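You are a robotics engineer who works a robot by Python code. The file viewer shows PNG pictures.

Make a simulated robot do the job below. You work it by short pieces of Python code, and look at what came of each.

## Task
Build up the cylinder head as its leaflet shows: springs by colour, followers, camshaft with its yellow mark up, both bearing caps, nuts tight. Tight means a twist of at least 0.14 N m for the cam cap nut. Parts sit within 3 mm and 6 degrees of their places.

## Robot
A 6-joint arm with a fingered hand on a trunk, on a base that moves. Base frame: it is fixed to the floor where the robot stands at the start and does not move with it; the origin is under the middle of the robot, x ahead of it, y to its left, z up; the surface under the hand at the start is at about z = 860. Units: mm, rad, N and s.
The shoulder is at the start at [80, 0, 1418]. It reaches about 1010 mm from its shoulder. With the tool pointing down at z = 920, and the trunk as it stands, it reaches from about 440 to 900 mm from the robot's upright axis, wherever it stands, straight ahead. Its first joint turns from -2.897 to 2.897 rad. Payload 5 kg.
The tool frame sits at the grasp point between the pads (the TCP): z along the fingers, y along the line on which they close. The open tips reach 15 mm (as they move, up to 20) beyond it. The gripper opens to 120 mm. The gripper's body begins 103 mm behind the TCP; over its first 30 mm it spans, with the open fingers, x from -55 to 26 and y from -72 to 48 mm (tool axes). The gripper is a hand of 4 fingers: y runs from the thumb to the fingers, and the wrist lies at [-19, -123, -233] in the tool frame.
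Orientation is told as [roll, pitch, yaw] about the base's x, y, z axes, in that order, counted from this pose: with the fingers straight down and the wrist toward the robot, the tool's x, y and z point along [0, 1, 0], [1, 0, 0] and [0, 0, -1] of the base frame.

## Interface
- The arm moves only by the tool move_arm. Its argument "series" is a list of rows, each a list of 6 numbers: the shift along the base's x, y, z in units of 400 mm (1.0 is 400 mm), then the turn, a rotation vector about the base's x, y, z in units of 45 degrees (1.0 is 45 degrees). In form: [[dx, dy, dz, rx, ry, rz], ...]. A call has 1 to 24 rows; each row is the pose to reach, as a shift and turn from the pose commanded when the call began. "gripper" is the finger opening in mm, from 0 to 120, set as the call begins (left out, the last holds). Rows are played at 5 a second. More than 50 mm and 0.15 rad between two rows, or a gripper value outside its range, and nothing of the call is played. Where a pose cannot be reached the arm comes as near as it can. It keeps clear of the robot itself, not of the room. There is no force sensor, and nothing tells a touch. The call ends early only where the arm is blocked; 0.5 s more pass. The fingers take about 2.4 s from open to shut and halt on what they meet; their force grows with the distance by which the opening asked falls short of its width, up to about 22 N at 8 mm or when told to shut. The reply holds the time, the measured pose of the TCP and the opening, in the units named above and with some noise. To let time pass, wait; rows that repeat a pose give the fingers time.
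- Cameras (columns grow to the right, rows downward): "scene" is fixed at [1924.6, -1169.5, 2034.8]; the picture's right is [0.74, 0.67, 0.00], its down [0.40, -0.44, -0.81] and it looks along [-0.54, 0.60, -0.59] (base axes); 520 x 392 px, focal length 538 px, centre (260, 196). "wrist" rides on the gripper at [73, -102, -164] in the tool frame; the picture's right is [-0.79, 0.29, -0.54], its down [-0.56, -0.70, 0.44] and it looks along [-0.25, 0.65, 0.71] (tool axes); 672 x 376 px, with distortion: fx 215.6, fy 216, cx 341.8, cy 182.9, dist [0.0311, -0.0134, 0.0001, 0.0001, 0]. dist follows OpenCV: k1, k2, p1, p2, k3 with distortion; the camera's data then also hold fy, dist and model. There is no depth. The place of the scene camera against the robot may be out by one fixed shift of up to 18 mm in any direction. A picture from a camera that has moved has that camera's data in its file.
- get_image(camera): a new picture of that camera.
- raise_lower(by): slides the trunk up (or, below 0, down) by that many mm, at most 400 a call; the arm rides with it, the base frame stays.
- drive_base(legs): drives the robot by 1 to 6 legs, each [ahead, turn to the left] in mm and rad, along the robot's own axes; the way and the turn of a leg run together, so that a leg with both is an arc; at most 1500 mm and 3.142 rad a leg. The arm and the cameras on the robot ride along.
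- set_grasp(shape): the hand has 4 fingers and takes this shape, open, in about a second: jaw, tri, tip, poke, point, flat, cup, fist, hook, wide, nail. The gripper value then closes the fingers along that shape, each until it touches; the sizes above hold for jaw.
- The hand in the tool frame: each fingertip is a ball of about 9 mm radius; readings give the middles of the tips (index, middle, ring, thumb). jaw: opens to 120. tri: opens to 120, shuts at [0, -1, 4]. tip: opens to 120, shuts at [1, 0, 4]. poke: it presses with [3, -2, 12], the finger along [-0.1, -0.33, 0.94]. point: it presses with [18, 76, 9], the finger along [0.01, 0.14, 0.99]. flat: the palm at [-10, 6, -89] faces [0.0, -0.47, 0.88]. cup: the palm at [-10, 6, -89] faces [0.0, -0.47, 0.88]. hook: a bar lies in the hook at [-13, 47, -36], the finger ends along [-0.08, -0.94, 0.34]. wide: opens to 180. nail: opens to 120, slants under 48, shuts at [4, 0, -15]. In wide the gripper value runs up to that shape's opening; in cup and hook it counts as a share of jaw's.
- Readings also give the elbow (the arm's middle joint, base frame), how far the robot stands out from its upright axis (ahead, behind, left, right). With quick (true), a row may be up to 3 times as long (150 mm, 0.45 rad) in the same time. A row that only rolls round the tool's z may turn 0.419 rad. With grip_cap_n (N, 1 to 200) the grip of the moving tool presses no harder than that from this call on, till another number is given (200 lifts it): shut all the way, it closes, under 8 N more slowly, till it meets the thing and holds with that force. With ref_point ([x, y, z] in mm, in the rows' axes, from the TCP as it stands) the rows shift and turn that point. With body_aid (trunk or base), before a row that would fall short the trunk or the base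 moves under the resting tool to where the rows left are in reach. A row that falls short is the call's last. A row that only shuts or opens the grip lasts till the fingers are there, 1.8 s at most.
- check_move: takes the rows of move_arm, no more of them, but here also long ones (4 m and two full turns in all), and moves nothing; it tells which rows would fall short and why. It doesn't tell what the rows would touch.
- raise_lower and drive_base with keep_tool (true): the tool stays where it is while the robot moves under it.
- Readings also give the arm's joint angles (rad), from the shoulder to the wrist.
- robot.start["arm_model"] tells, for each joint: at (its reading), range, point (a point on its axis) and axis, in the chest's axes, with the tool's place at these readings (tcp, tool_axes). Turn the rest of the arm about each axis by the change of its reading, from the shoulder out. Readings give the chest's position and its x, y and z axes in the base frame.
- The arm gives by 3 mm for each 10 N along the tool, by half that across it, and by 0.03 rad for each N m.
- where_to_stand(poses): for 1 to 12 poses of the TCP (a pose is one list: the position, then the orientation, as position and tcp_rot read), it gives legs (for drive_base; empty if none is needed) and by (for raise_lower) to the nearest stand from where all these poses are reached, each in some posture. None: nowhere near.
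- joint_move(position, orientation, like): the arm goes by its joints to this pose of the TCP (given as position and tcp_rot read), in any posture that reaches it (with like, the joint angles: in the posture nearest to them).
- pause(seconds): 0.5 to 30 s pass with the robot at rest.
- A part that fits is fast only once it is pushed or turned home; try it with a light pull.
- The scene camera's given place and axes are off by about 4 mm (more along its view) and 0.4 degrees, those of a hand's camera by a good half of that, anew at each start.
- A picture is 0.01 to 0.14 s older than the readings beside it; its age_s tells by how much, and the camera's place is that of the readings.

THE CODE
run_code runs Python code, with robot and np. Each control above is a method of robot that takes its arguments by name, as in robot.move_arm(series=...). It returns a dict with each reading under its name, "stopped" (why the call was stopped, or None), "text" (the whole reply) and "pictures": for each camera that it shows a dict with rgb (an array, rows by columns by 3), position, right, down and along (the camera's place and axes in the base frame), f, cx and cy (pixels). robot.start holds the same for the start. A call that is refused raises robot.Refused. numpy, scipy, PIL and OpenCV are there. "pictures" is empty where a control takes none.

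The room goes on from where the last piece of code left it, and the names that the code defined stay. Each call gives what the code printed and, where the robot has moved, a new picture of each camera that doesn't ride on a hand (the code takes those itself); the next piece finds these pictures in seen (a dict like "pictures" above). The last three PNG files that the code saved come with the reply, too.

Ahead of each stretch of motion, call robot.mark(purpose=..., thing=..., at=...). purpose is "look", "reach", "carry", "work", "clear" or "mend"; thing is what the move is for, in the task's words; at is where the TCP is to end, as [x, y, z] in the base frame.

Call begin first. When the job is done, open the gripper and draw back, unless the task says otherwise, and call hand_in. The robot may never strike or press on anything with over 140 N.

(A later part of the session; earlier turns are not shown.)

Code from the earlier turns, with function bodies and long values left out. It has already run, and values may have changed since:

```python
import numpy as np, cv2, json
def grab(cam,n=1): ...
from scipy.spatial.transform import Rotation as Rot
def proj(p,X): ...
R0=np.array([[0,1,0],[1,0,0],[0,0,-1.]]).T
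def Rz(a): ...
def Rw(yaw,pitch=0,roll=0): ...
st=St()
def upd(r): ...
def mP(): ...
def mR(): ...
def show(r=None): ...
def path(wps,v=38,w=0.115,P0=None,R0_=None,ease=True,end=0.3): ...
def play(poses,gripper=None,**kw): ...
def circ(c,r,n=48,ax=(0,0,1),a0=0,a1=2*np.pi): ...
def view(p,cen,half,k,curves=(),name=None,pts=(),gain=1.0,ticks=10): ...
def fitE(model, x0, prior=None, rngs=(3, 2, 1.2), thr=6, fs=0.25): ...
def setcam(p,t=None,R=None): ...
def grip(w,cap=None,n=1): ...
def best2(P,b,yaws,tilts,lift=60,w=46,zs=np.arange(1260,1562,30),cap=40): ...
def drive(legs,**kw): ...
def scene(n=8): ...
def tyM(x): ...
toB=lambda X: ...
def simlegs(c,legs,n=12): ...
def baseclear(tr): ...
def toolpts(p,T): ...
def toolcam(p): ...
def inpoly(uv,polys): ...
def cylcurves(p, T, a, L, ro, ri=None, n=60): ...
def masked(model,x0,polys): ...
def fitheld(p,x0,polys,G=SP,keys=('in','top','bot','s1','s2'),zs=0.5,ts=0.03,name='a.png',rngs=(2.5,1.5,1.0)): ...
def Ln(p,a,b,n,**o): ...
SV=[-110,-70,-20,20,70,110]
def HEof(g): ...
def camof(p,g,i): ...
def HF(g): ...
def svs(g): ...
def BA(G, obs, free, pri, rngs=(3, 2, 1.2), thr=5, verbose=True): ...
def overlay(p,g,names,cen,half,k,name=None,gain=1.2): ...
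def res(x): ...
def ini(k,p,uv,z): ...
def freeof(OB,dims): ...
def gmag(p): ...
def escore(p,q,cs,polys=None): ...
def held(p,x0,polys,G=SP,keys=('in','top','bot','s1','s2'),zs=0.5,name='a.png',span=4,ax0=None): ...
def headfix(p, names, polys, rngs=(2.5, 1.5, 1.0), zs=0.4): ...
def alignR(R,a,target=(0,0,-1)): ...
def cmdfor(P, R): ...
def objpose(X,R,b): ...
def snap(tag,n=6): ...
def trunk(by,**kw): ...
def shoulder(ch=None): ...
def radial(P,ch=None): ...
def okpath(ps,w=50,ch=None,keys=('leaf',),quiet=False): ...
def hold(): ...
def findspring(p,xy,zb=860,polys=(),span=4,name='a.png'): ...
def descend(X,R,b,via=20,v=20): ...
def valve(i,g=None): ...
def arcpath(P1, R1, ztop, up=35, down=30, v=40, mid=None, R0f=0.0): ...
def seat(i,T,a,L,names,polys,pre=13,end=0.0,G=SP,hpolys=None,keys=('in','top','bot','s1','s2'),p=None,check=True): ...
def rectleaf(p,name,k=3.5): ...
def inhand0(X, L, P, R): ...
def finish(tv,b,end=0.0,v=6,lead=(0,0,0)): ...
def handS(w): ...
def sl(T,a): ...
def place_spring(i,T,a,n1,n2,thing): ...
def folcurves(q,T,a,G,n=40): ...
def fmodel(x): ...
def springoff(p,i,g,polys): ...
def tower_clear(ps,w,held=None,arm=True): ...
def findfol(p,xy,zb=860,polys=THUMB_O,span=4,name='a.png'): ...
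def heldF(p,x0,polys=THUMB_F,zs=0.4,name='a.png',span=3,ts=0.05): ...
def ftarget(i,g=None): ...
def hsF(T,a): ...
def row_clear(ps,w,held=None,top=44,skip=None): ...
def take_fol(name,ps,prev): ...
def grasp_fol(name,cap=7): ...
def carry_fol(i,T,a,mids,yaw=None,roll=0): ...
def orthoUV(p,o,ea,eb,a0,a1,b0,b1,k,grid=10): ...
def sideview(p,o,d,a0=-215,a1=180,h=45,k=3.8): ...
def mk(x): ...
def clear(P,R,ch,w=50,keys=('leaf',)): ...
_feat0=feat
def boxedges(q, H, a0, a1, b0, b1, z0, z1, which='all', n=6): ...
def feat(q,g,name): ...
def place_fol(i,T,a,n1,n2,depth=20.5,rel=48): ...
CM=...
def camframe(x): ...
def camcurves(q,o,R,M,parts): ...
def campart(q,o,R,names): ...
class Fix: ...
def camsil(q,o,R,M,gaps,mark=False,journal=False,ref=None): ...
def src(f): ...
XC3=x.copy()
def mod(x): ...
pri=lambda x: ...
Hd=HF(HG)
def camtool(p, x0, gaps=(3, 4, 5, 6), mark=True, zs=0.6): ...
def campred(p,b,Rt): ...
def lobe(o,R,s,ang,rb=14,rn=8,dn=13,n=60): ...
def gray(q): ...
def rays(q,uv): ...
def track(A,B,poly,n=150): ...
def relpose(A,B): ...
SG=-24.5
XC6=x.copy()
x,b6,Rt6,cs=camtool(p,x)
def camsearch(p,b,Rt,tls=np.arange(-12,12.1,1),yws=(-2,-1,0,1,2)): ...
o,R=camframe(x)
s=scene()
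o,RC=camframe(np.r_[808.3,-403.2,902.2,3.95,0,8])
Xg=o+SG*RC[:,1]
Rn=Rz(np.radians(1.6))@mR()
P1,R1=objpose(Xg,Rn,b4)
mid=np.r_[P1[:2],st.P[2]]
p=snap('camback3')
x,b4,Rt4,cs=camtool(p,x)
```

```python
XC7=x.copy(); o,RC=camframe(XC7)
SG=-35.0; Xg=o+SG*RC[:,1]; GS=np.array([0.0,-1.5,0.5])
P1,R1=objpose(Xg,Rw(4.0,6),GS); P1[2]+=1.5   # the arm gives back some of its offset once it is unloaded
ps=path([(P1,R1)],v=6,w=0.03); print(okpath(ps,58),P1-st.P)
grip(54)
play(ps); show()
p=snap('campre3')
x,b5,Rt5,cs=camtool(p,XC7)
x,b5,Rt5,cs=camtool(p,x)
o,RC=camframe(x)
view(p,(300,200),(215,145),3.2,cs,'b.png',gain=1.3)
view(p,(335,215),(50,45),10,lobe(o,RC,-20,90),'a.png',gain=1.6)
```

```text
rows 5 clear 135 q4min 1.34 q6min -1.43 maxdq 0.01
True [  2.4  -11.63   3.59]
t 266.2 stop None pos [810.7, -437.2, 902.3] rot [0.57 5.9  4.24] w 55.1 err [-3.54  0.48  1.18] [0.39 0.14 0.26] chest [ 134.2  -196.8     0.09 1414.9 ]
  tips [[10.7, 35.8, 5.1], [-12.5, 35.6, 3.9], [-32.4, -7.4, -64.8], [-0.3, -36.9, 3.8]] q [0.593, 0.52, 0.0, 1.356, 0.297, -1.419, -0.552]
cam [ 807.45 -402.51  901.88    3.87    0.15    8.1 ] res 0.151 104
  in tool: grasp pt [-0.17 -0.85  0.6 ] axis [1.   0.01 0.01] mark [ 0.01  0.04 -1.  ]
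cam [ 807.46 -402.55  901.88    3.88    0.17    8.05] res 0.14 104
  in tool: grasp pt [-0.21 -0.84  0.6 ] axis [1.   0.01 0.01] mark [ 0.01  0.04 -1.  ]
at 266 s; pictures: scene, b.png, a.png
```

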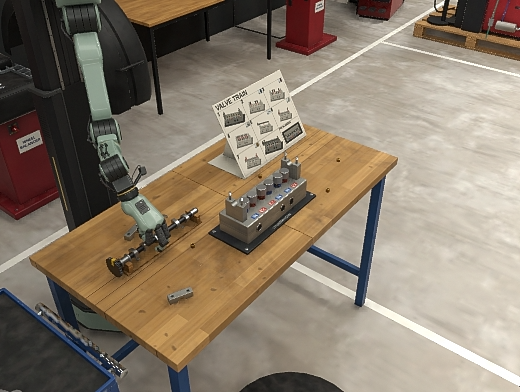

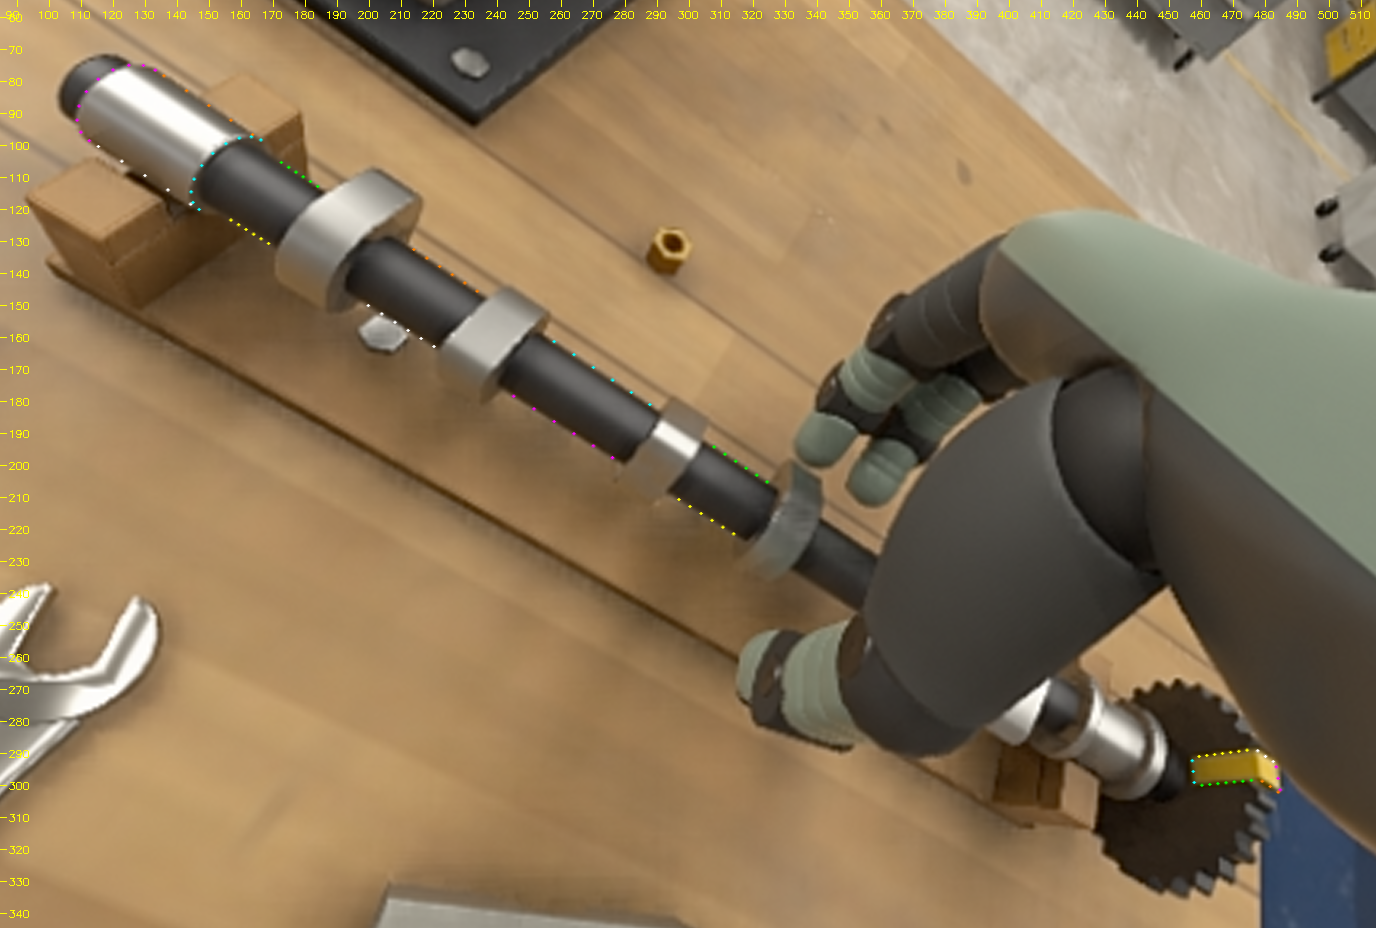

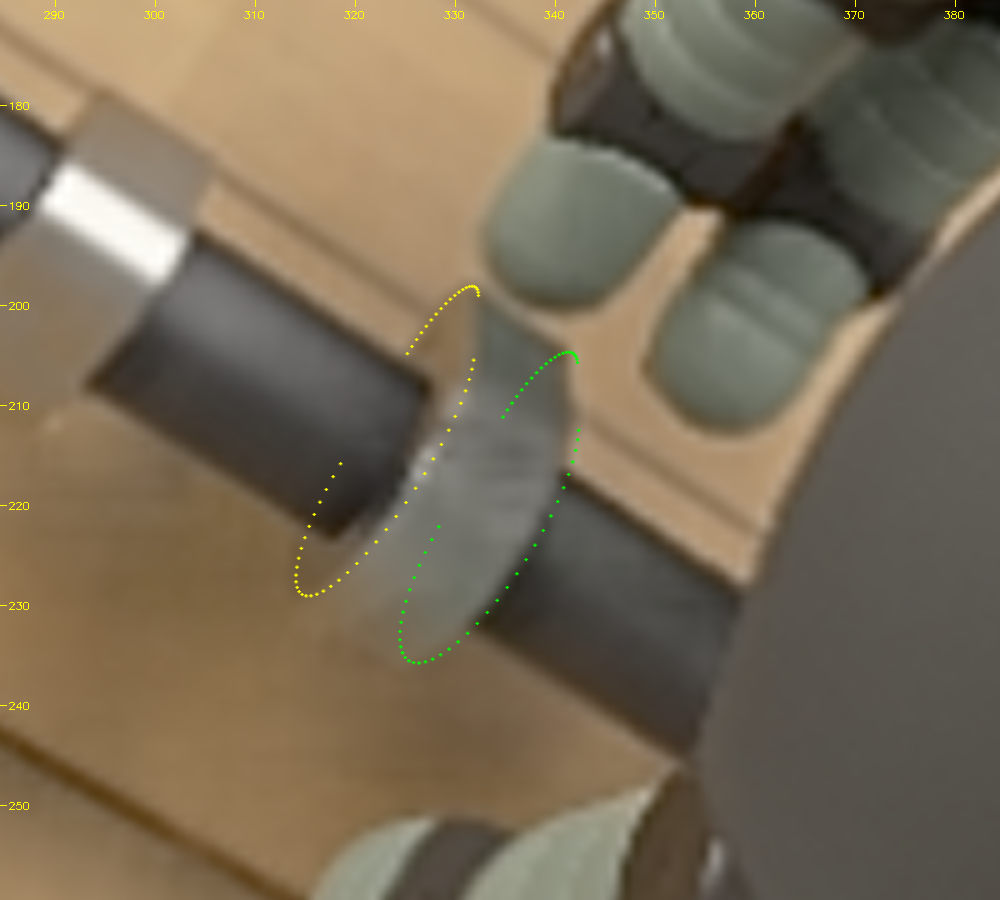

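```python
XC8=x.copy()
robot.mark(purpose='reach',thing='camshaft',at=[float(a) for a in mP()])
grip(0); show()
if st.last['fingertips'][2][2]>-75: upd(robot.pause(seconds=1.0)); show()
p=snap('camheld4')
x,b6,Rt6,cs=camtool(p,XC8)
o,RC=camframe(x)
view(p,(335,215),(50,45),10,lobe(o,RC,-20,90),'a.png',gain=1.6)
t=np.array(st.last['fingertips'])
if t[3,1]>-19.5 and t[1,1]<18:
    robot.mark(purpose='carry',thing='camshaft',at=[float(a) for a in Hd(-35,0,60)])
    play(path([(st.P+[0,0,14],st.R)],v=5)); show()
    p=snap('camlift4')
    x,b7,Rt7,cs=camtool(p,camsearch(p,b6,Rt6,tls=np.arange(-8,8.1,1)))
    x,b7,Rt7,cs=camtool(p,x)
    view(p,(300,190),(215,155),3.2,cs,'b.png',gain=1.3)
```

```text
t 269.3 stop None pos [810.9, -437.7, 901.7] rot [0.57 5.96 4.24] w 18.8 err [-3.34 -0.02  0.58] [0.39 0.19 0.26] chest [ 134.7  -196.9     0.09 1414.9 ]
  tips [[11.2, 25.9, 4.3], [-11.0, 14.4, 4.9], [-32.5, -6.9, -76.3], [0.2, -17.7, 3.4]] q [0.593, 0.522, 0.0, 1.353, 0.295, -1.419, -0.553]
cam [ 807.55 -403.13  902.24    3.82    0.21    9.16] res 0.142 104
  in tool: grasp pt [-0.27 -1.08 -0.31] axis [1.   0.01 0.01] mark [ 0.01  0.06 -1.  ]
t 271.5 stop None pos [811.2, -437.2, 915.9] rot [0.57 5.96 4.24] w 18.8 err [-3.04  0.48  0.78] [0.39 0.19 0.26] chest [ 134.5  -197.7     0.09 1415.8 ]
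  tips [[11.2, 25.9, 4.3], [-11.0, 14.4, 4.9], [-33.6, -5.3, -78.2], [0.6, -16.6, 2.3]] q [0.595, 0.527, 0.0, 1.386, 0.295, -1.456, -0.543]
cam [ 808.22 -402.55  916.9     3.01    1.44    9.19] res 0.129 103
  in tool: grasp pt [-0.21 -1.16 -0.  ] axis [ 1.    0.02 -0.02] mark [-0.02  0.06 -1.  ]
cam [ 808.24 -402.47  916.86    2.99    1.4     9.19] res 0.143 103
  in tool: grasp pt [-0.13 -1.15  0.02] axis [ 1.    0.02 -0.02] mark [-0.02  0.06 -1.  ]
at 271 s; pictures: scene, a.png, b.png
```

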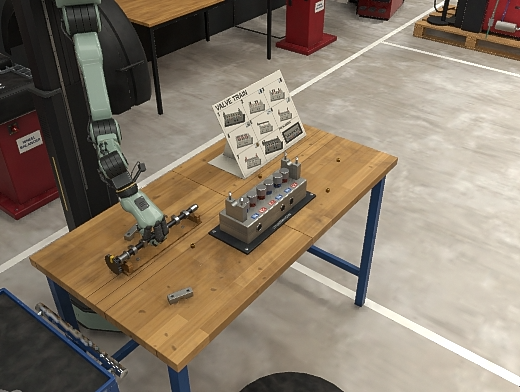

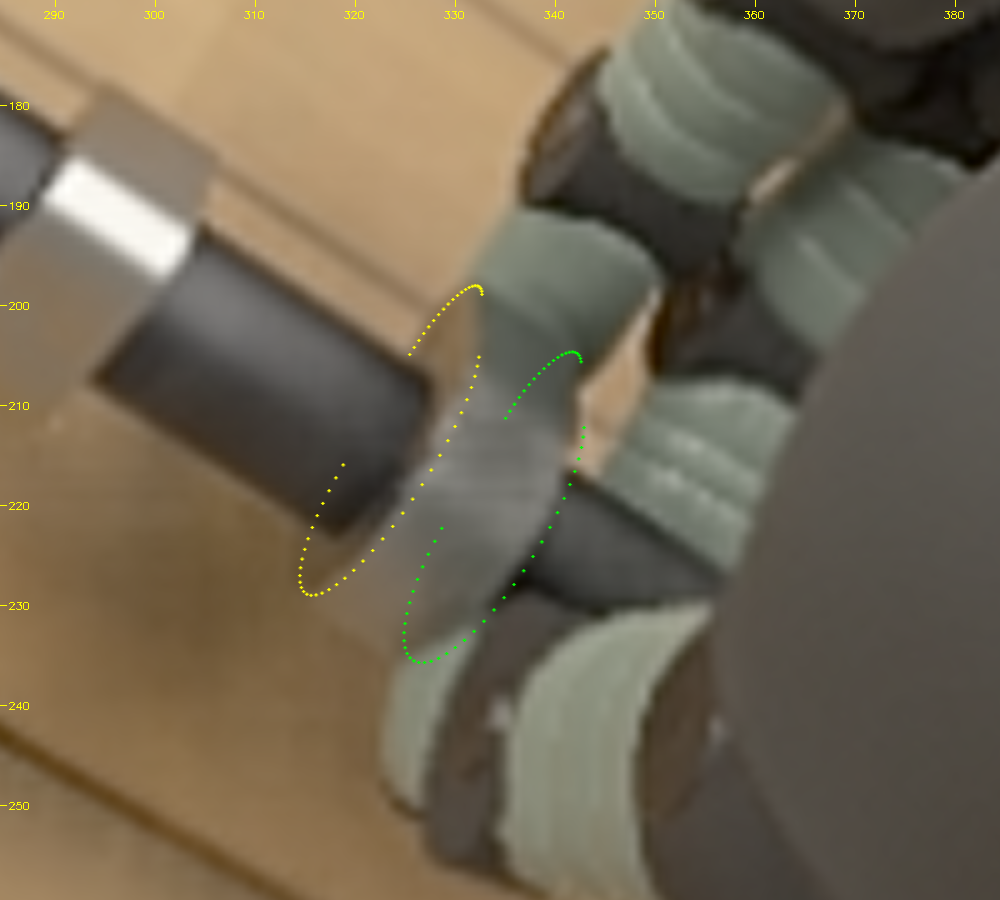

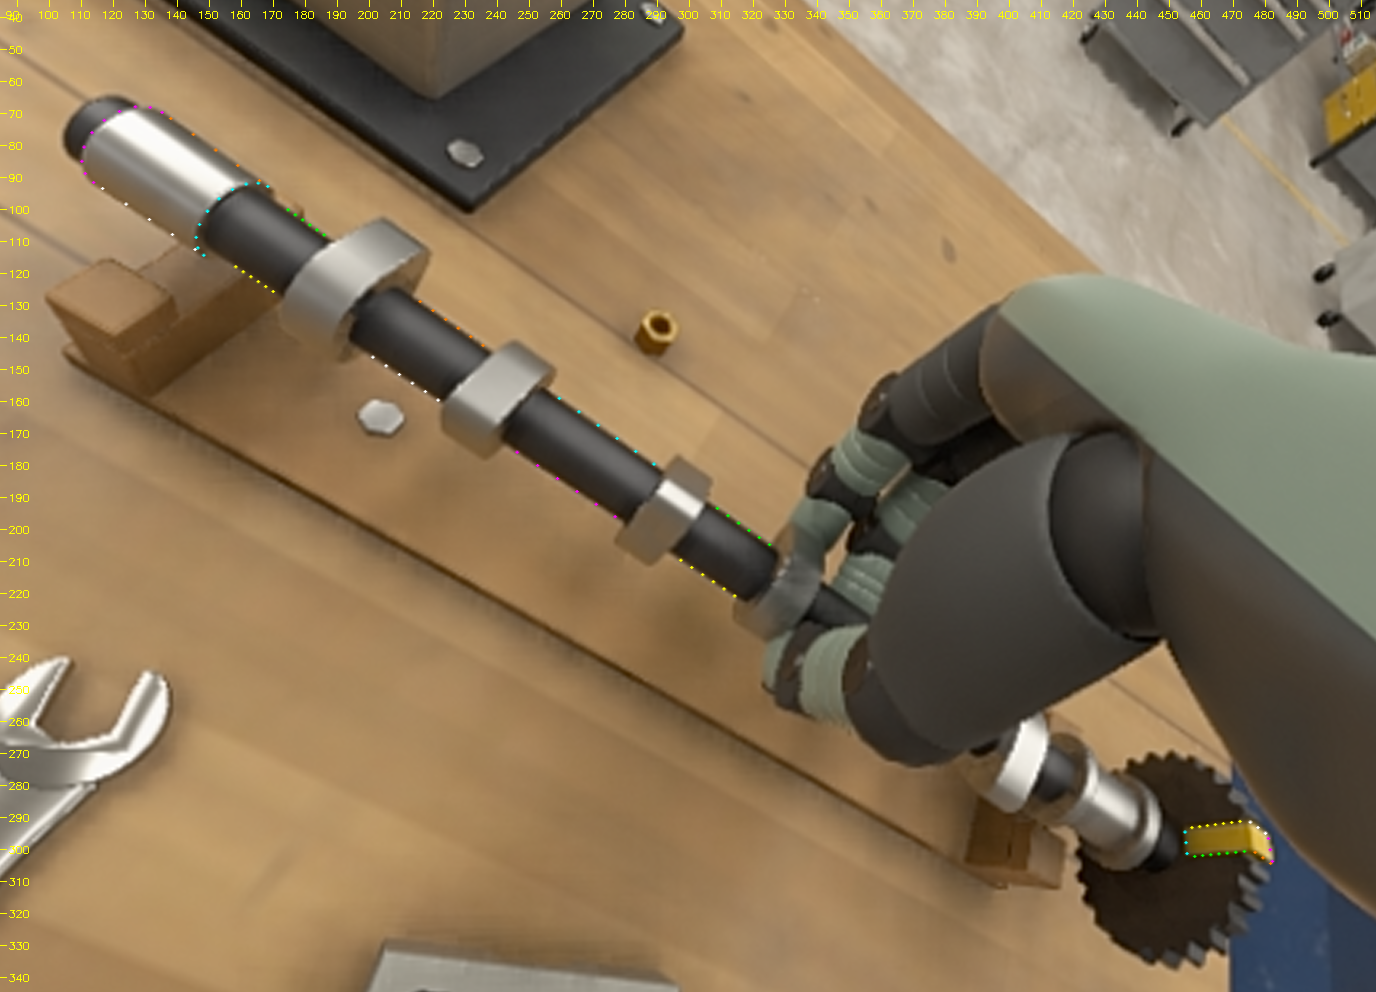

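```python
upd(robot.pause(seconds=2.0)); show()
p=snap('camlift5')
x,b8,Rt8,cs=camtool(p,campred(p,b7,Rt7))
print(np.degrees(Rt7[:,1]),np.degrees(Rt8[:,1]),np.degrees(Rt7[:,2]),np.degrees(Rt8[:,2]))
view(p,(300,190),(215,155),3.2,cs,'b.png',gain=1.3)
```

```text
t 273.5 stop None pos [811.2, -436.8, 915.6] rot [0.57 5.96 4.24] w 18.3 err [-3.04  0.88  0.48] [0.39 0.19 0.26] chest [ 134.5  -197.7     0.09 1415.8 ]
  tips [[10.5, 25.1, 4.6], [-11.0, 14.4, 4.9], [-33.6, -5.3, -78.2], [0.4, -17.3, 2.7]] q [0.593, 0.527, 0.0, 1.386, 0.293, -1.454, -0.541]
cam [ 807.36 -402.9   916.34    4.3     1.08    8.51] res 0.126 101
  in tool: grasp pt [-0.9  -1.29  0.04] axis [ 1.   -0.   -0.01] mark [-0.01  0.04 -1.  ]
[57.28  1.1  -0.95] [57.29 -0.17 -0.49] [ -1.01   3.2  -57.2 ] [ -0.48   2.55 -57.24]
at 273 s; pictures: scene, b.png
```

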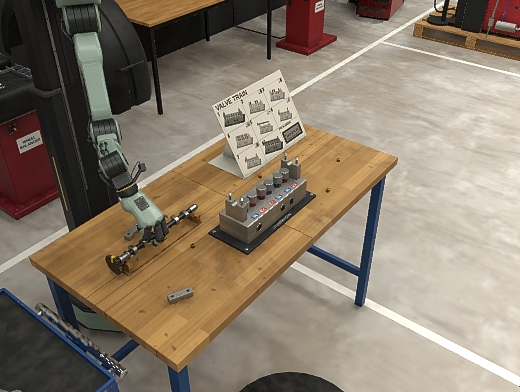

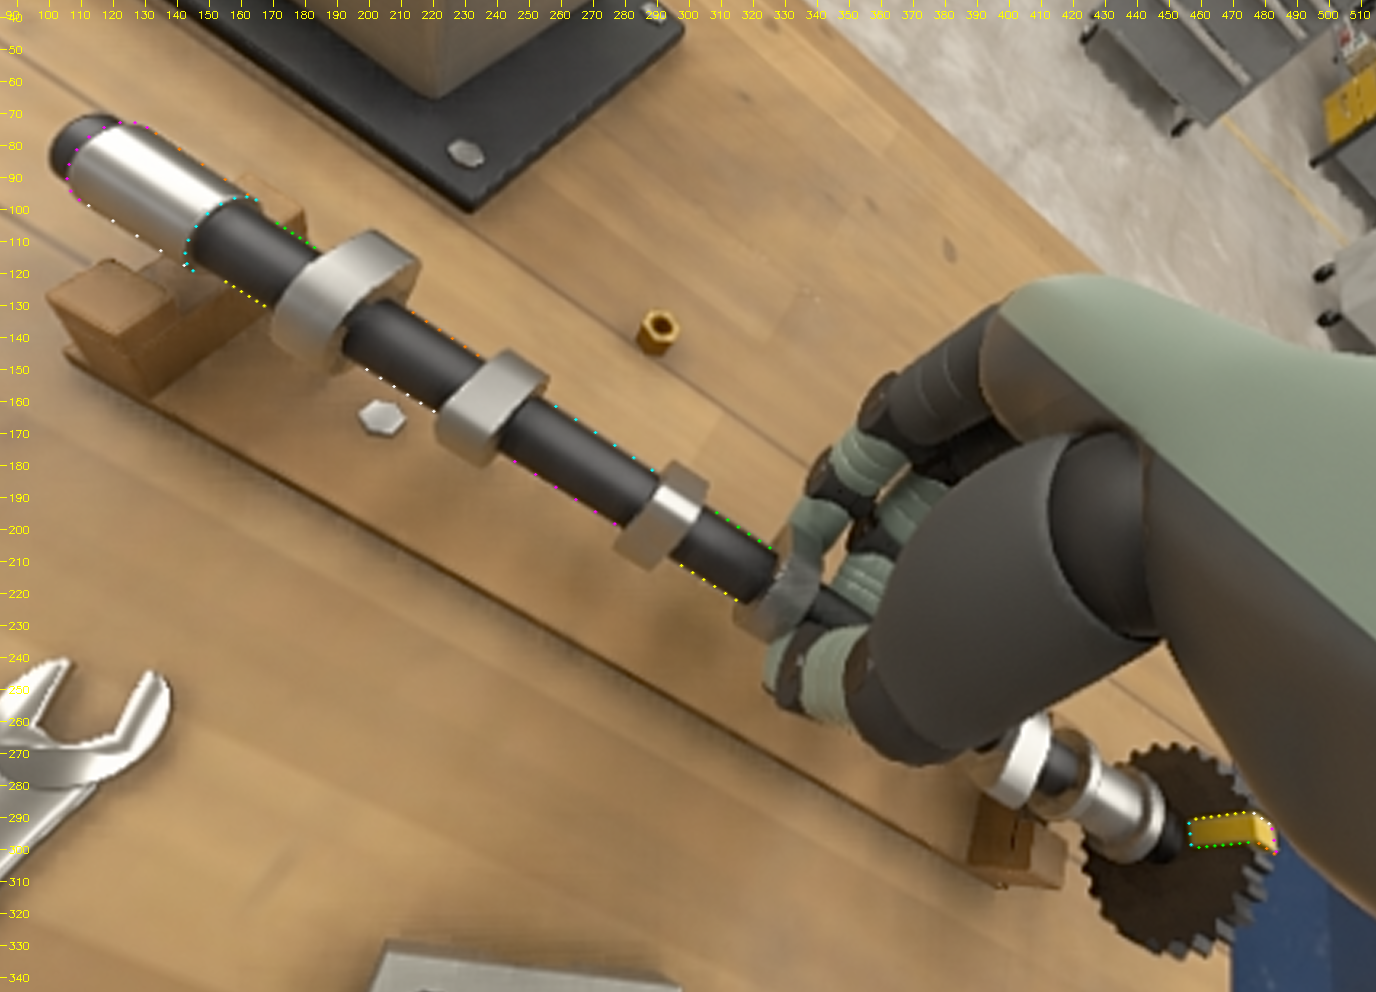

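```python
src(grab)
import time
def watch(b,Rt,n=10,dt=0.0):
    out=[]; qs=[]
    for i in range(n):
        r=robot.get_image(camera='wrist'); qs.append(r)
        if dt: time.sleep(dt)
    return qs
qs=watch(b8,Rt8,12,0.1)
print(qs[0].keys(), qs[0]['text'][:300])
```

```text
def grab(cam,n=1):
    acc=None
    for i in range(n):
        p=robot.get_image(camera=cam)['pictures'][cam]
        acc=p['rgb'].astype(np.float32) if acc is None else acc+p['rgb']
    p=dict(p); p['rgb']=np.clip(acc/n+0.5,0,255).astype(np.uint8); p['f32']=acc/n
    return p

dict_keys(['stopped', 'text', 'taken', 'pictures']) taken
at 273 s; pictures: none, as the robot has not moved
```

```python
def aspic(r):
    q=dict(r['pictures']['wrist']); q['f32']=q['rgb'].astype(np.float32); q['P']=mP(); q['R']=mR(); setcam(q); return q
print({k:v for k,v in qs[0]['pictures']['wrist'].items() if k!='rgb'}, qs[0]['taken'])
xx=campred(p,b8,Rt8)
import io,contextlib
for r in qs:
    q=aspic(r)
    with contextlib.redirect_stdout(io.StringIO()): xx,b,Rt,_=camtool(q,xx)
    print(xx.round(2),b.round(2),np.degrees(Rt[1:,1]).round(2))
```

```text
{'position': array([ 722.9, -371.8, 1089. ]), 'right': array([ 0.4 , -0.77,  0.5 ]), 'down': array([-0.7 , -0.61, -0.37]), 'along': array([ 0.59, -0.2 , -0.78]), 'f': 215.6, 'cx': 341.8, 'cy': 182.9, 'fy': 216.0, 'dist': array([ 0.03, -0.01,  0.  ,  0.  ,  0.  ]), 'model': 'radial', 'age_s': 0.016} 
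[ 807.39 -402.76  916.28    4.27    0.99    8.47] [-0.77 -1.27  0.05] [-0.13 -0.41]
[ 807.41 -402.69  916.23    4.25    0.97    8.46] [-0.7  -1.25  0.09] [-0.11 -0.39]
[ 807.4  -402.71  916.25    4.25    0.97    8.48] [-0.72 -1.26  0.06] [-0.12 -0.39]
[ 807.39 -402.76  916.26    4.27    0.99    8.38] [-0.76 -1.26  0.06] [-0.13 -0.4 ]
[ 807.42 -402.63  916.2     4.24    0.93    8.38] [-0.64 -1.24  0.1 ] [-0.09 -0.35]
[ 807.41 -402.72  916.24    4.26    0.97    8.34] [-0.73 -1.25  0.08] [-0.13 -0.39]
[ 807.42 -402.75  916.22    4.27    0.98    8.36] [-0.76 -1.22  0.1 ] [-0.14 -0.4 ]
[ 807.43 -402.6   916.18    4.23    0.91    8.4 ] [-0.61 -1.23  0.1 ] [-0.09 -0.33]
[ 807.39 -402.71  916.24    4.24    0.96    8.54] [-0.71 -1.27  0.08] [-0.1  -0.39]
[ 807.41 -402.74  916.24    4.27    1.      8.5 ] [-0.75 -1.24  0.1 ] [-0.13 -0.42]
[ 807.42 -402.7   916.22    4.26    0.98    8.37] [-0.71 -1.23  0.1 ] [-0.12 -0.4 ]
[ 807.4  -402.72  916.24    4.25    0.96    8.51] [-0.73 -1.26  0.08] [-0.11 -0.38]
at 273 s; pictures: none, as the robot has not moved
```

```python
bC,RtC=b8.copy(),Rt8.copy()
HTH=3.95
def camR_for(Rt,roll=0.,tilt=0.,yaw=HTH):
    return camframe([0,0,0,yaw,tilt,roll])[1]@Rt.T
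Rp=camR_for(RtC); print(Rot.from_matrix(Rp@R0.T).as_euler('ZYX',degrees=True))
Xh=Hd(SG,0,60+50)
P1,R1=objpose(Xh,Rp,bC)
ps=path([(st.P+[3,5,70],st.R),(st.P+[40,70,150],None),(P1+[-12,-60,24],R1),(P1+[0,0,12],R1),(P1,R1)],v=28)
print(okpath(ps,20))
S_=np.arange(-193,167,4.); rad=np.where(S_<-183,33,np.where(np.min(np.abs(S_[:,None]-np.array(SV)),1)<=7,21,np.where(np.abs(np.abs(S_+150)-14.5)<=3,16,10.5)))
heldC=np.c_[bC+(S_-SG)[:,None]*RtC[:,1],rad]
print(tower_clear(ps,20,heldC))
print(np.round([a for a,_ in ps]))
```

```text
[ 3.78 -2.55 -0.48]
rows 20 clear 133 q4min 1.36 q6min -1.73 maxdq 0.06
True
[95, 94, 96, 100, 103, 94, 85, 74, 62, 51, 41, 33, 27, 25, 24, 25, 26, 27, 15, 10]
[[ 814. -438.  925.]
 [ 815. -437.  944.]
 [ 816. -434.  971.]
 [ 819. -430.  998.]
 [ 826. -418. 1021.]
 [ 835. -402. 1042.]
 [ 846. -383. 1058.]
 [ 858. -360. 1066.]
 [ 871. -336. 1070.]
 [ 883. -312. 1073.]
 [ 895. -288. 1075.]
 [ 907. -263. 1077.]
 [ 918. -238. 1078.]
 [ 929. -213. 1079.]
 [ 938. -187. 1079.]
 [ 946. -161. 1080.]
 [ 952. -134. 1079.]
 [ 957. -108. 1074.]
 [ 959.  -96. 1064.]
 [ 959.  -96. 1056.]]
at 273 s; pictures: none, as the robot has not moved
```

```python
play(ps); show()
p=snap('camover')
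x,b9,Rt9,cs=camtool(p,camsearch(p,bC,RtC,tls=np.arange(-6,6.1,1),yws=(-3,-2,-1,0,1,2,3)))
x,b9,Rt9,cs=camtool(p,x)
view(p,(300,190),(215,155),3.2,cs,'b.png',gain=1.3)
```

```text
t 278.6 stop None pos [958.4, -96.9, 1056.6] rot [-0.57 -2.75  3.78] w 18.4 err [-1.05 -0.79  0.89] [ 0.31 -0.01  0.26] chest [ 136.4  -195.9     0.09 1415.7 ]
  tips [[10.8, 25.7, 3.7], [-12.5, 12.7, 4.8], [-33.6, -5.3, -78.2], [0.4, -17.3, 2.7]] q [-0.019, 0.74, 0.0, 1.377, -0.037, -1.421, 0.031]
cam [ 955.08  -62.87 1055.68    2.75   -0.55   -1.34] res 0.159 102
  in tool: grasp pt [-0.81 -1.73  0.51] axis [1.   0.02 0.  ] mark [ 0.    0.02 -1.  ]
cam [ 955.1   -62.81 1055.64    2.73   -0.57   -1.29] res 0.148 102
  in tool: grasp pt [-0.75 -1.71  0.54] axis [1.   0.02 0.  ] mark [ 0.    0.03 -1.  ]
at 279 s; pictures: scene, b.png
```

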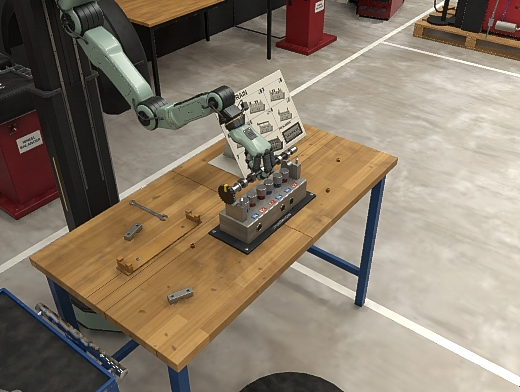

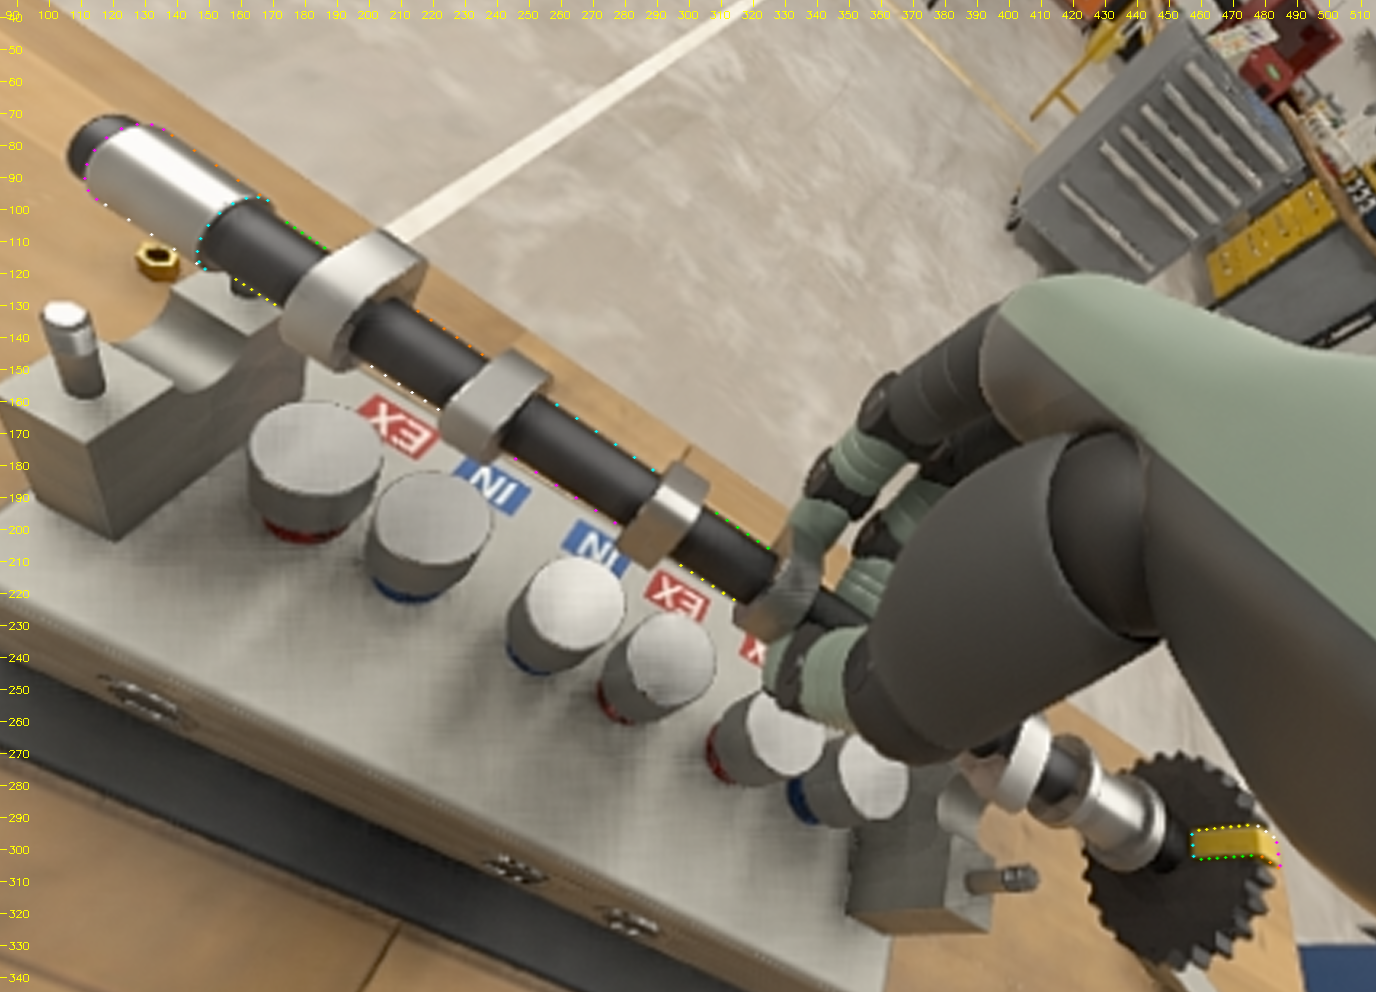

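```python
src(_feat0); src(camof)
def campoly(p,x,pad=3):
    o,R=camframe(x); polys=[]
    for s0,s1,r in [(-194,-184,35),(-185,167,11),(-167,-133,17)]+[(s_-6.5,s_+6.5,21) for s_ in SV]:
        pts=np.vstack([circ(o+s*R[:,1],r+pad*0.7,24,R[:,1]) for s in (s0,s1)]); polys.append(cv2.convexHull(proj(p,pts).astype(np.float32)).reshape(-1,2))
    return polys
HANDC=[(322,250),(335,200),(345,170),(400,118),(430,118),(672,170),(672,376),(570,376),(480,290),(445,235),(385,275),(360,272)]
FOL=lambda p:[cv2.convexHull(proj(p,np.vstack([circ(valve(i)+[0,0,z],17,24) for z in (0,45)])).astype(np.float32)).reshape(-1,2) for i in range(1,7)]
names=['T+','T-','W+','W-','S+-','S--','L6','L5','L4','L3']
polys=campoly(p,x)+[HANDC]+FOL(p)
g=headfix(p,names,polys,rngs=(4,2.5,1.5,1.0))
XCo=x.copy()
overlay(p,g,names,(150,160),(85,60),8,'a.png'); overlay(p,g,names,(410,295),(80,55),8,'b.png')
```

```text
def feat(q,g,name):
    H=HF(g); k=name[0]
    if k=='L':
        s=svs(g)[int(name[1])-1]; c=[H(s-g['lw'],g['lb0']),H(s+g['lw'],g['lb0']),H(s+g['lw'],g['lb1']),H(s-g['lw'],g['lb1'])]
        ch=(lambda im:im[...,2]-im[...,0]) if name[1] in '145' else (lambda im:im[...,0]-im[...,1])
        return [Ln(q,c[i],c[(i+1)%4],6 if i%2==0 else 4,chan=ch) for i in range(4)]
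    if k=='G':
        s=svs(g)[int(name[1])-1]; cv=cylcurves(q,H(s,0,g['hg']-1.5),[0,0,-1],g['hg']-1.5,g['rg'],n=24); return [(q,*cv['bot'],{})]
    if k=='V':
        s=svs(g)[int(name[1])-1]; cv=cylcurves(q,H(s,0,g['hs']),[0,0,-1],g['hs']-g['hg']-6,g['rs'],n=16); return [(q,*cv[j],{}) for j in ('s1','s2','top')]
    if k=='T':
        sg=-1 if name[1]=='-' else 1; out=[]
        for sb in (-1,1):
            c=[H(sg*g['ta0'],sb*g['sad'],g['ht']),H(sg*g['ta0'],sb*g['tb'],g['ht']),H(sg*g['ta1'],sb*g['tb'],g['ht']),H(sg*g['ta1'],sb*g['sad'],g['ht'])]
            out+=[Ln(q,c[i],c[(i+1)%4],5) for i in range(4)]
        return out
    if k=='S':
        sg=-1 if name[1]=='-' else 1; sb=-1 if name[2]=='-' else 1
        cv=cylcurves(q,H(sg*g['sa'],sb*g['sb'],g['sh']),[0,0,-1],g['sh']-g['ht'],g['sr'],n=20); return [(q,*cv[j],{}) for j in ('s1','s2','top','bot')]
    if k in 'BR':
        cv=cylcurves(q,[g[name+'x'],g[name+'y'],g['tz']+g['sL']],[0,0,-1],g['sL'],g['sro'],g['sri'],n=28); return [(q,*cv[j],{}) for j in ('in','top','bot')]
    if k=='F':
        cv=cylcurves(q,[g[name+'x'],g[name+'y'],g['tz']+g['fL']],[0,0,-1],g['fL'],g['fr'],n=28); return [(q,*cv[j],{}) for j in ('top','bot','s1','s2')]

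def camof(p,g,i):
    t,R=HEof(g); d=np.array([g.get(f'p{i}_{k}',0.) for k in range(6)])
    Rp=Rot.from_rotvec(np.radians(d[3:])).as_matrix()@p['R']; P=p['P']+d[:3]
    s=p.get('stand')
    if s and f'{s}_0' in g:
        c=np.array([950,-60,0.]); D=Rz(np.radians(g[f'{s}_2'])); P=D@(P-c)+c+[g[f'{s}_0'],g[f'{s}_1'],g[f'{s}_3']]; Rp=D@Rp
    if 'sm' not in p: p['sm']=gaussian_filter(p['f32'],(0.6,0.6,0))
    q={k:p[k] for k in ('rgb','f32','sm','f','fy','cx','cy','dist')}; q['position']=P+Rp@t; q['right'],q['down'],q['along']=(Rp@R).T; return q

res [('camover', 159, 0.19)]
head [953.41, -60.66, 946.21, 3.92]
at 279 s; pictures: a.png, b.png
```

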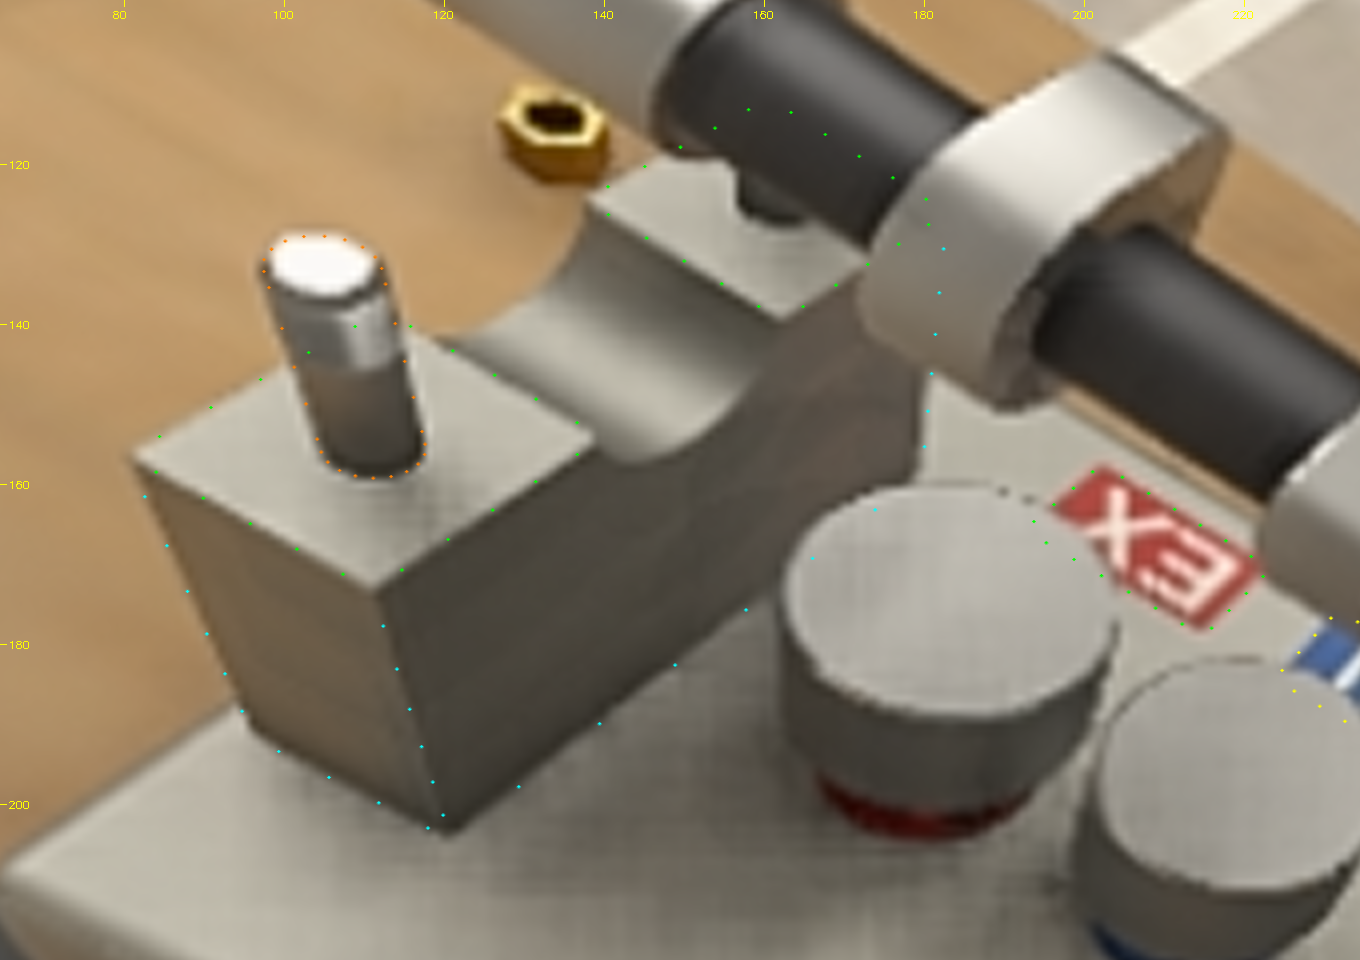

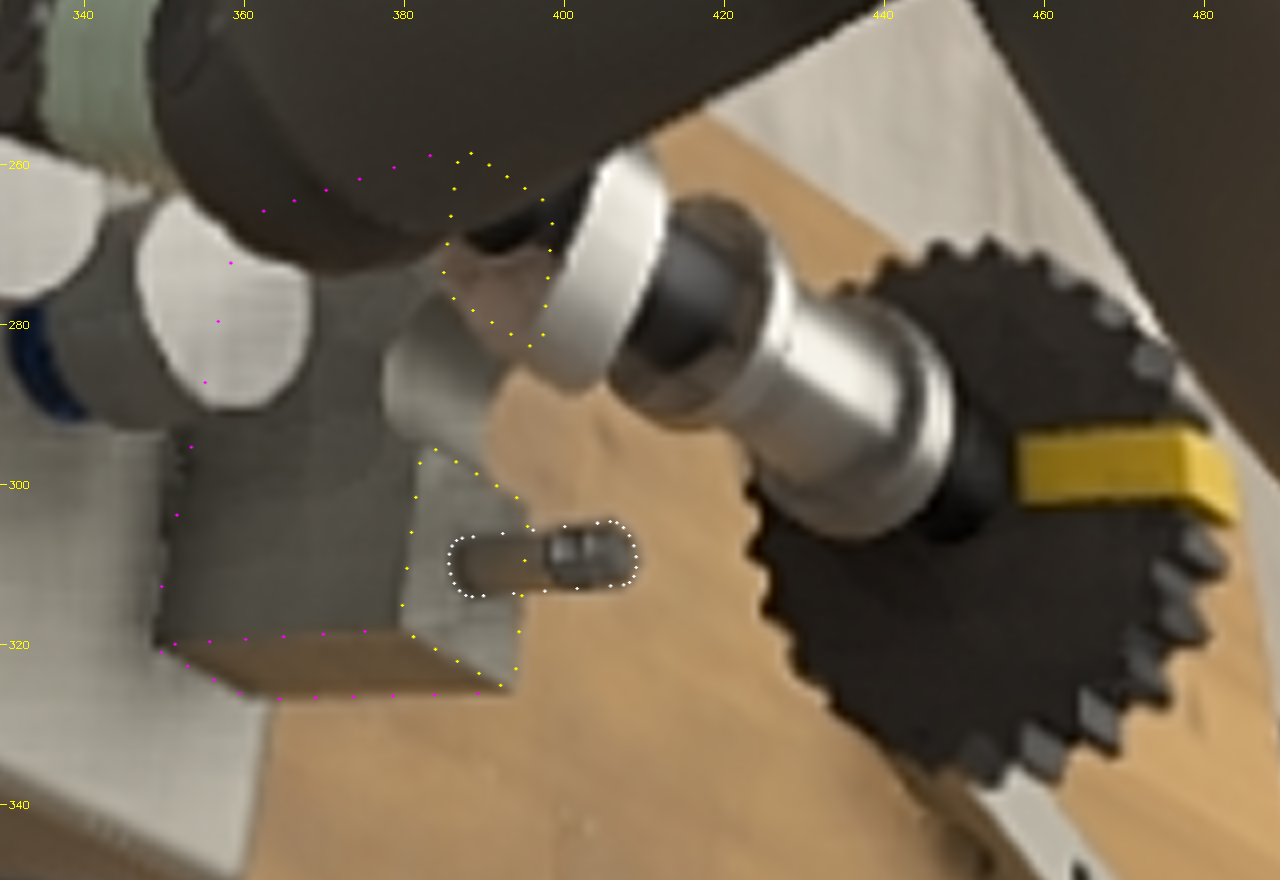

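```python
PI={q['tag']:q for q in st.pics}
def collarcs(q,o,R,c):
    d=R[:,1]; out=[]
    ci=cylcurves(q,o+c[0]*d,-d,c[0]-c[1],c[4],n=28); co=cylcurves(q,o+c[2]*d,-d,c[2]-c[3],c[5],n=28); cj=cylcurves(q,o+c[1]*d,-d,c[1]-c[2],CM['rj'],n=20)
    cs_=cylcurves(q,o+c[0]*d,-d,1,CM['rc'],n=20)
    for cv in (ci['near'],co['near'],co['bot'],cj['bot'],cs_['near'],cj['s1'],cj['s2']): out.append((q,*cv,{}))
    X,Xn=ci['bot']; out.append((q,np.r_[X[:3],X[-3:]],np.r_[Xn[:3],Xn[-3:]],{}))
    return out
sets=[(PI['campre'],XC3),(PI['campre2'],XC6),(PI['campre3'],XC8),(PI['camover'],XCo)]
def modall(z):
    out=[]
    for i,(q,X0) in enumerate(sets):
        o,R=camframe(z[6+6*i:12+6*i]); out+=camsil(q,o,R,CM,[3,4,5,6],mark=True,journal=True,ref=X0[:3])+collarcs(q,o,R,z[:6])
    return out
z0=np.r_[[-133.5,-137.5,-162.5,-166.5,15.5,15.0],np.concatenate([X for _,X in sets])]
pri=lambda z:np.r_[[(z[8+6*i]-z0[8+6*i])*0.5 for i in range(len(sets))],(z[:6]-z0[:6])*0.05]
z,r,n=fitE(modall,z0,pri,rngs=(2,1.5,1.0)); print(z[:6],r,n); print((z-z0)[6:].reshape(-1,6))
COL=z[:6].copy()
o,R=camframe(z[-6:])
view(p,(430,285),(35,28),18,[c[1] for c in collarcs(p,o,R,COL)],'a.png',gain=1.3)
```

```text
[-132.89 -136.45 -160.7  -165.94   14.87   15.03] 0.14441196150830385 655
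[[ 0.06  0.13 -0.2  -0.04  0.03  0.49]
 [-0.01  0.13 -0.06 -0.05 -0.06  0.19]
 [-0.1  -0.07  0.1  -0.04  0.01  0.5 ]
 [ 0.03  0.07 -0.01 -0.02 -0.04 -0.17]]
at 279 s; pictures: a.png
```

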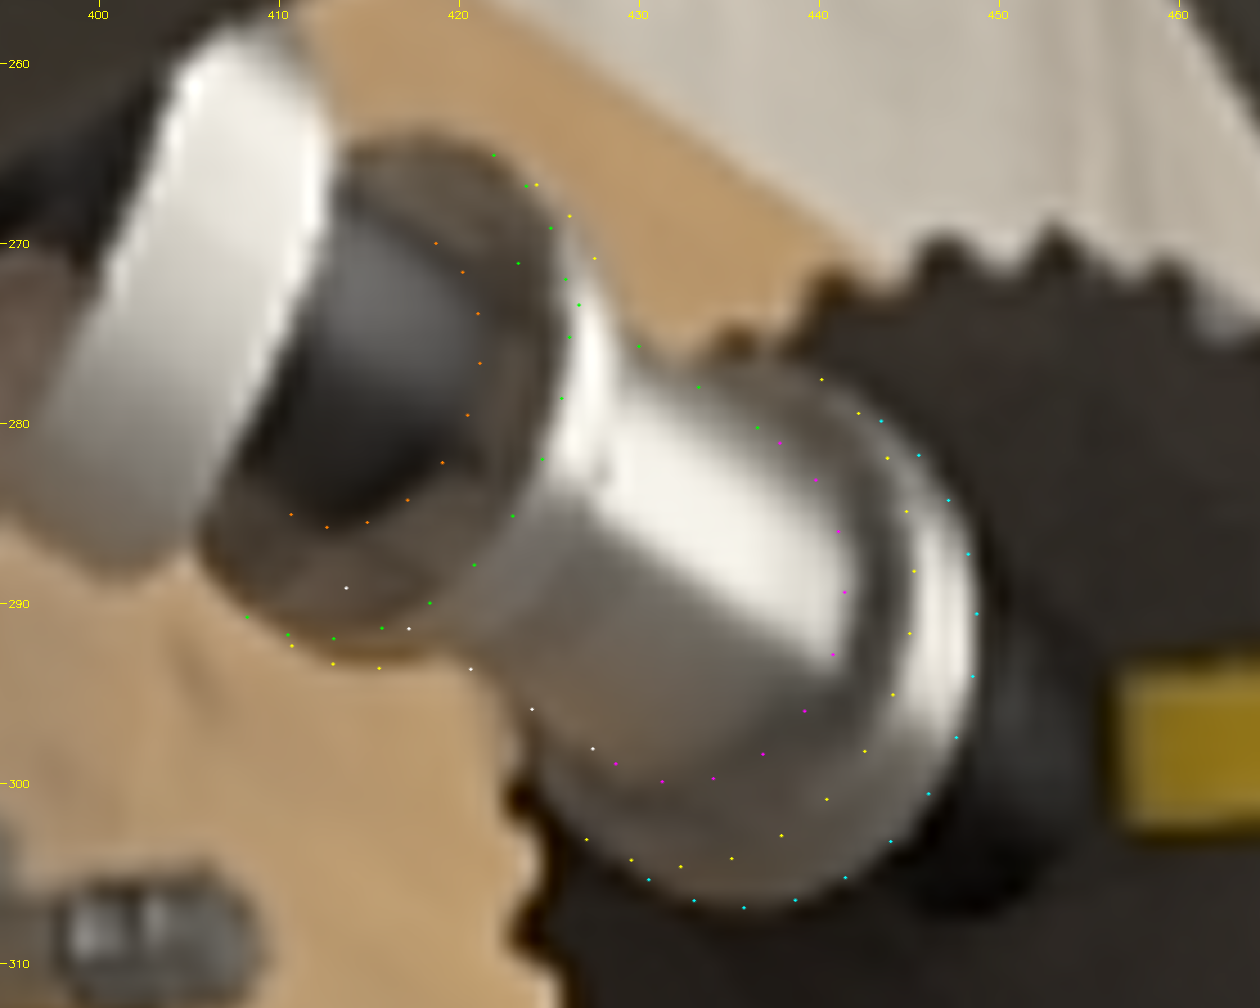

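```python
SC=-149.2   # middle of the gap between the collars, in the shaft model
def camfit(p,x0,zs=0.6,mark=True):
    def mod(x):
        o,R=camframe(x); return camsil(p,o,R,CM,[3,4,5,6],mark=mark,journal=True,ref=np.array(x0[:3]))+collarcs(p,o,R,COL)
    x,r,n=fitE(mod,x0,lambda x:np.r_[(x[2]-x0[2])/zs*0.3],rngs=(3,2,1.2)); o,R=camframe(x)
    b=p['R'].T@(o+SG*R[:,1]-p['P']); Rt=p['R'].T@R
    print('cam',x,'res',round(r,3),n,'tool',b.round(2),np.degrees(Rt[1:,1]).round(2)); return x,b,Rt,[c[1] for c in mod(x)]
def inhead(g,X):
    H=HF(g); o=H(0,0,0); d=np.array(X)-o; return np.array([d@(H(1,0,0)-o),d@(H(0,1,0)-o),d[2]])
def camerr(g,x):
    o,R=camframe(x); print('  collar gap (s,b,z)',inhead(g,o+SC*R[:,1]).round(2),' + journal',inhead(g,o+150*R[:,1]).round(2),'roll',round(x[5],2))
x,bC,RtC,cs=camfit(p,XCo); camerr(g,x); gC=g
def camgoal(g,b,Rt,dz,ds=0.):
    return objpose(HF(g)(SG-150-SC+ds,0,59.5+dz),camR_for(Rt,yaw=g['hth']),b)
P1,R1=camgoal(g,bC,RtC,15)
ps=path([(P1+[0,0,22],R1),(P1,R1)],v=9,w=0.01); print(len(ps),P1-st.P,Rot.from_matrix(R1@st.R.T).as_rotvec(degrees=True))
play(ps); show()
p=snap('camlow')
x,b9,Rt9,cs=camfit(p,camsearch(p,bC,RtC,tls=np.arange(-3,3.1,1)))
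g=headfix(p,names,campoly(p,x)+[HANDC]+FOL(p),rngs=(4,2.5,1.5,1.0)); camerr(g,x)
view(p,(300,190),(215,155),3.2,cs,'b.png',gain=1.3)
overlay(p,g,names,(425,290),(55,45),11,'a.png')
```

```text
cam [ 955.12  -62.75 1055.63    2.71   -0.6    -1.35] res 0.167 160 tool [-0.69 -1.7   0.53] [1.04 0.08]
  collar gap (s,b,z) [-151.36   -1.59  110.98]  + journal [147.76   4.72 107.85] roll -1.35
9 [ -0.92   1.36 -35.32] [0.53 1.39 1.19]
t 280.7 stop None pos [954.6, -94.6, 1020.9] rot [ 0.   -0.92  4.58] w 18.5 err [-3.94  0.15  0.51] [ 0.22  0.47 -0.12] chest [ 136.5  -195.9     0.09 1415.7 ]
  tips [[10.8, 25.7, 3.7], [-12.5, 12.7, 4.8], [-33.6, -5.3, -78.2], [0.4, -17.3, 2.7]] q [-0.016, 0.717, 0.0, 1.318, -0.016, -1.372, 0.019]
cam [ 950.75  -60.57 1020.32    3.73   -0.08    0.97] res 0.18 161 tool [-0.77 -1.65  0.51] [0.85 0.09]
res [('camlow', 107, 0.11)]
head [952.43, -59.58, 945.76, 3.83]
  collar gap (s,b,z) [-150.08   -2.     74.76]  + journal [149.12  -1.48  74.36] roll 0.97
at 281 s; pictures: scene, b.png, a.png
```

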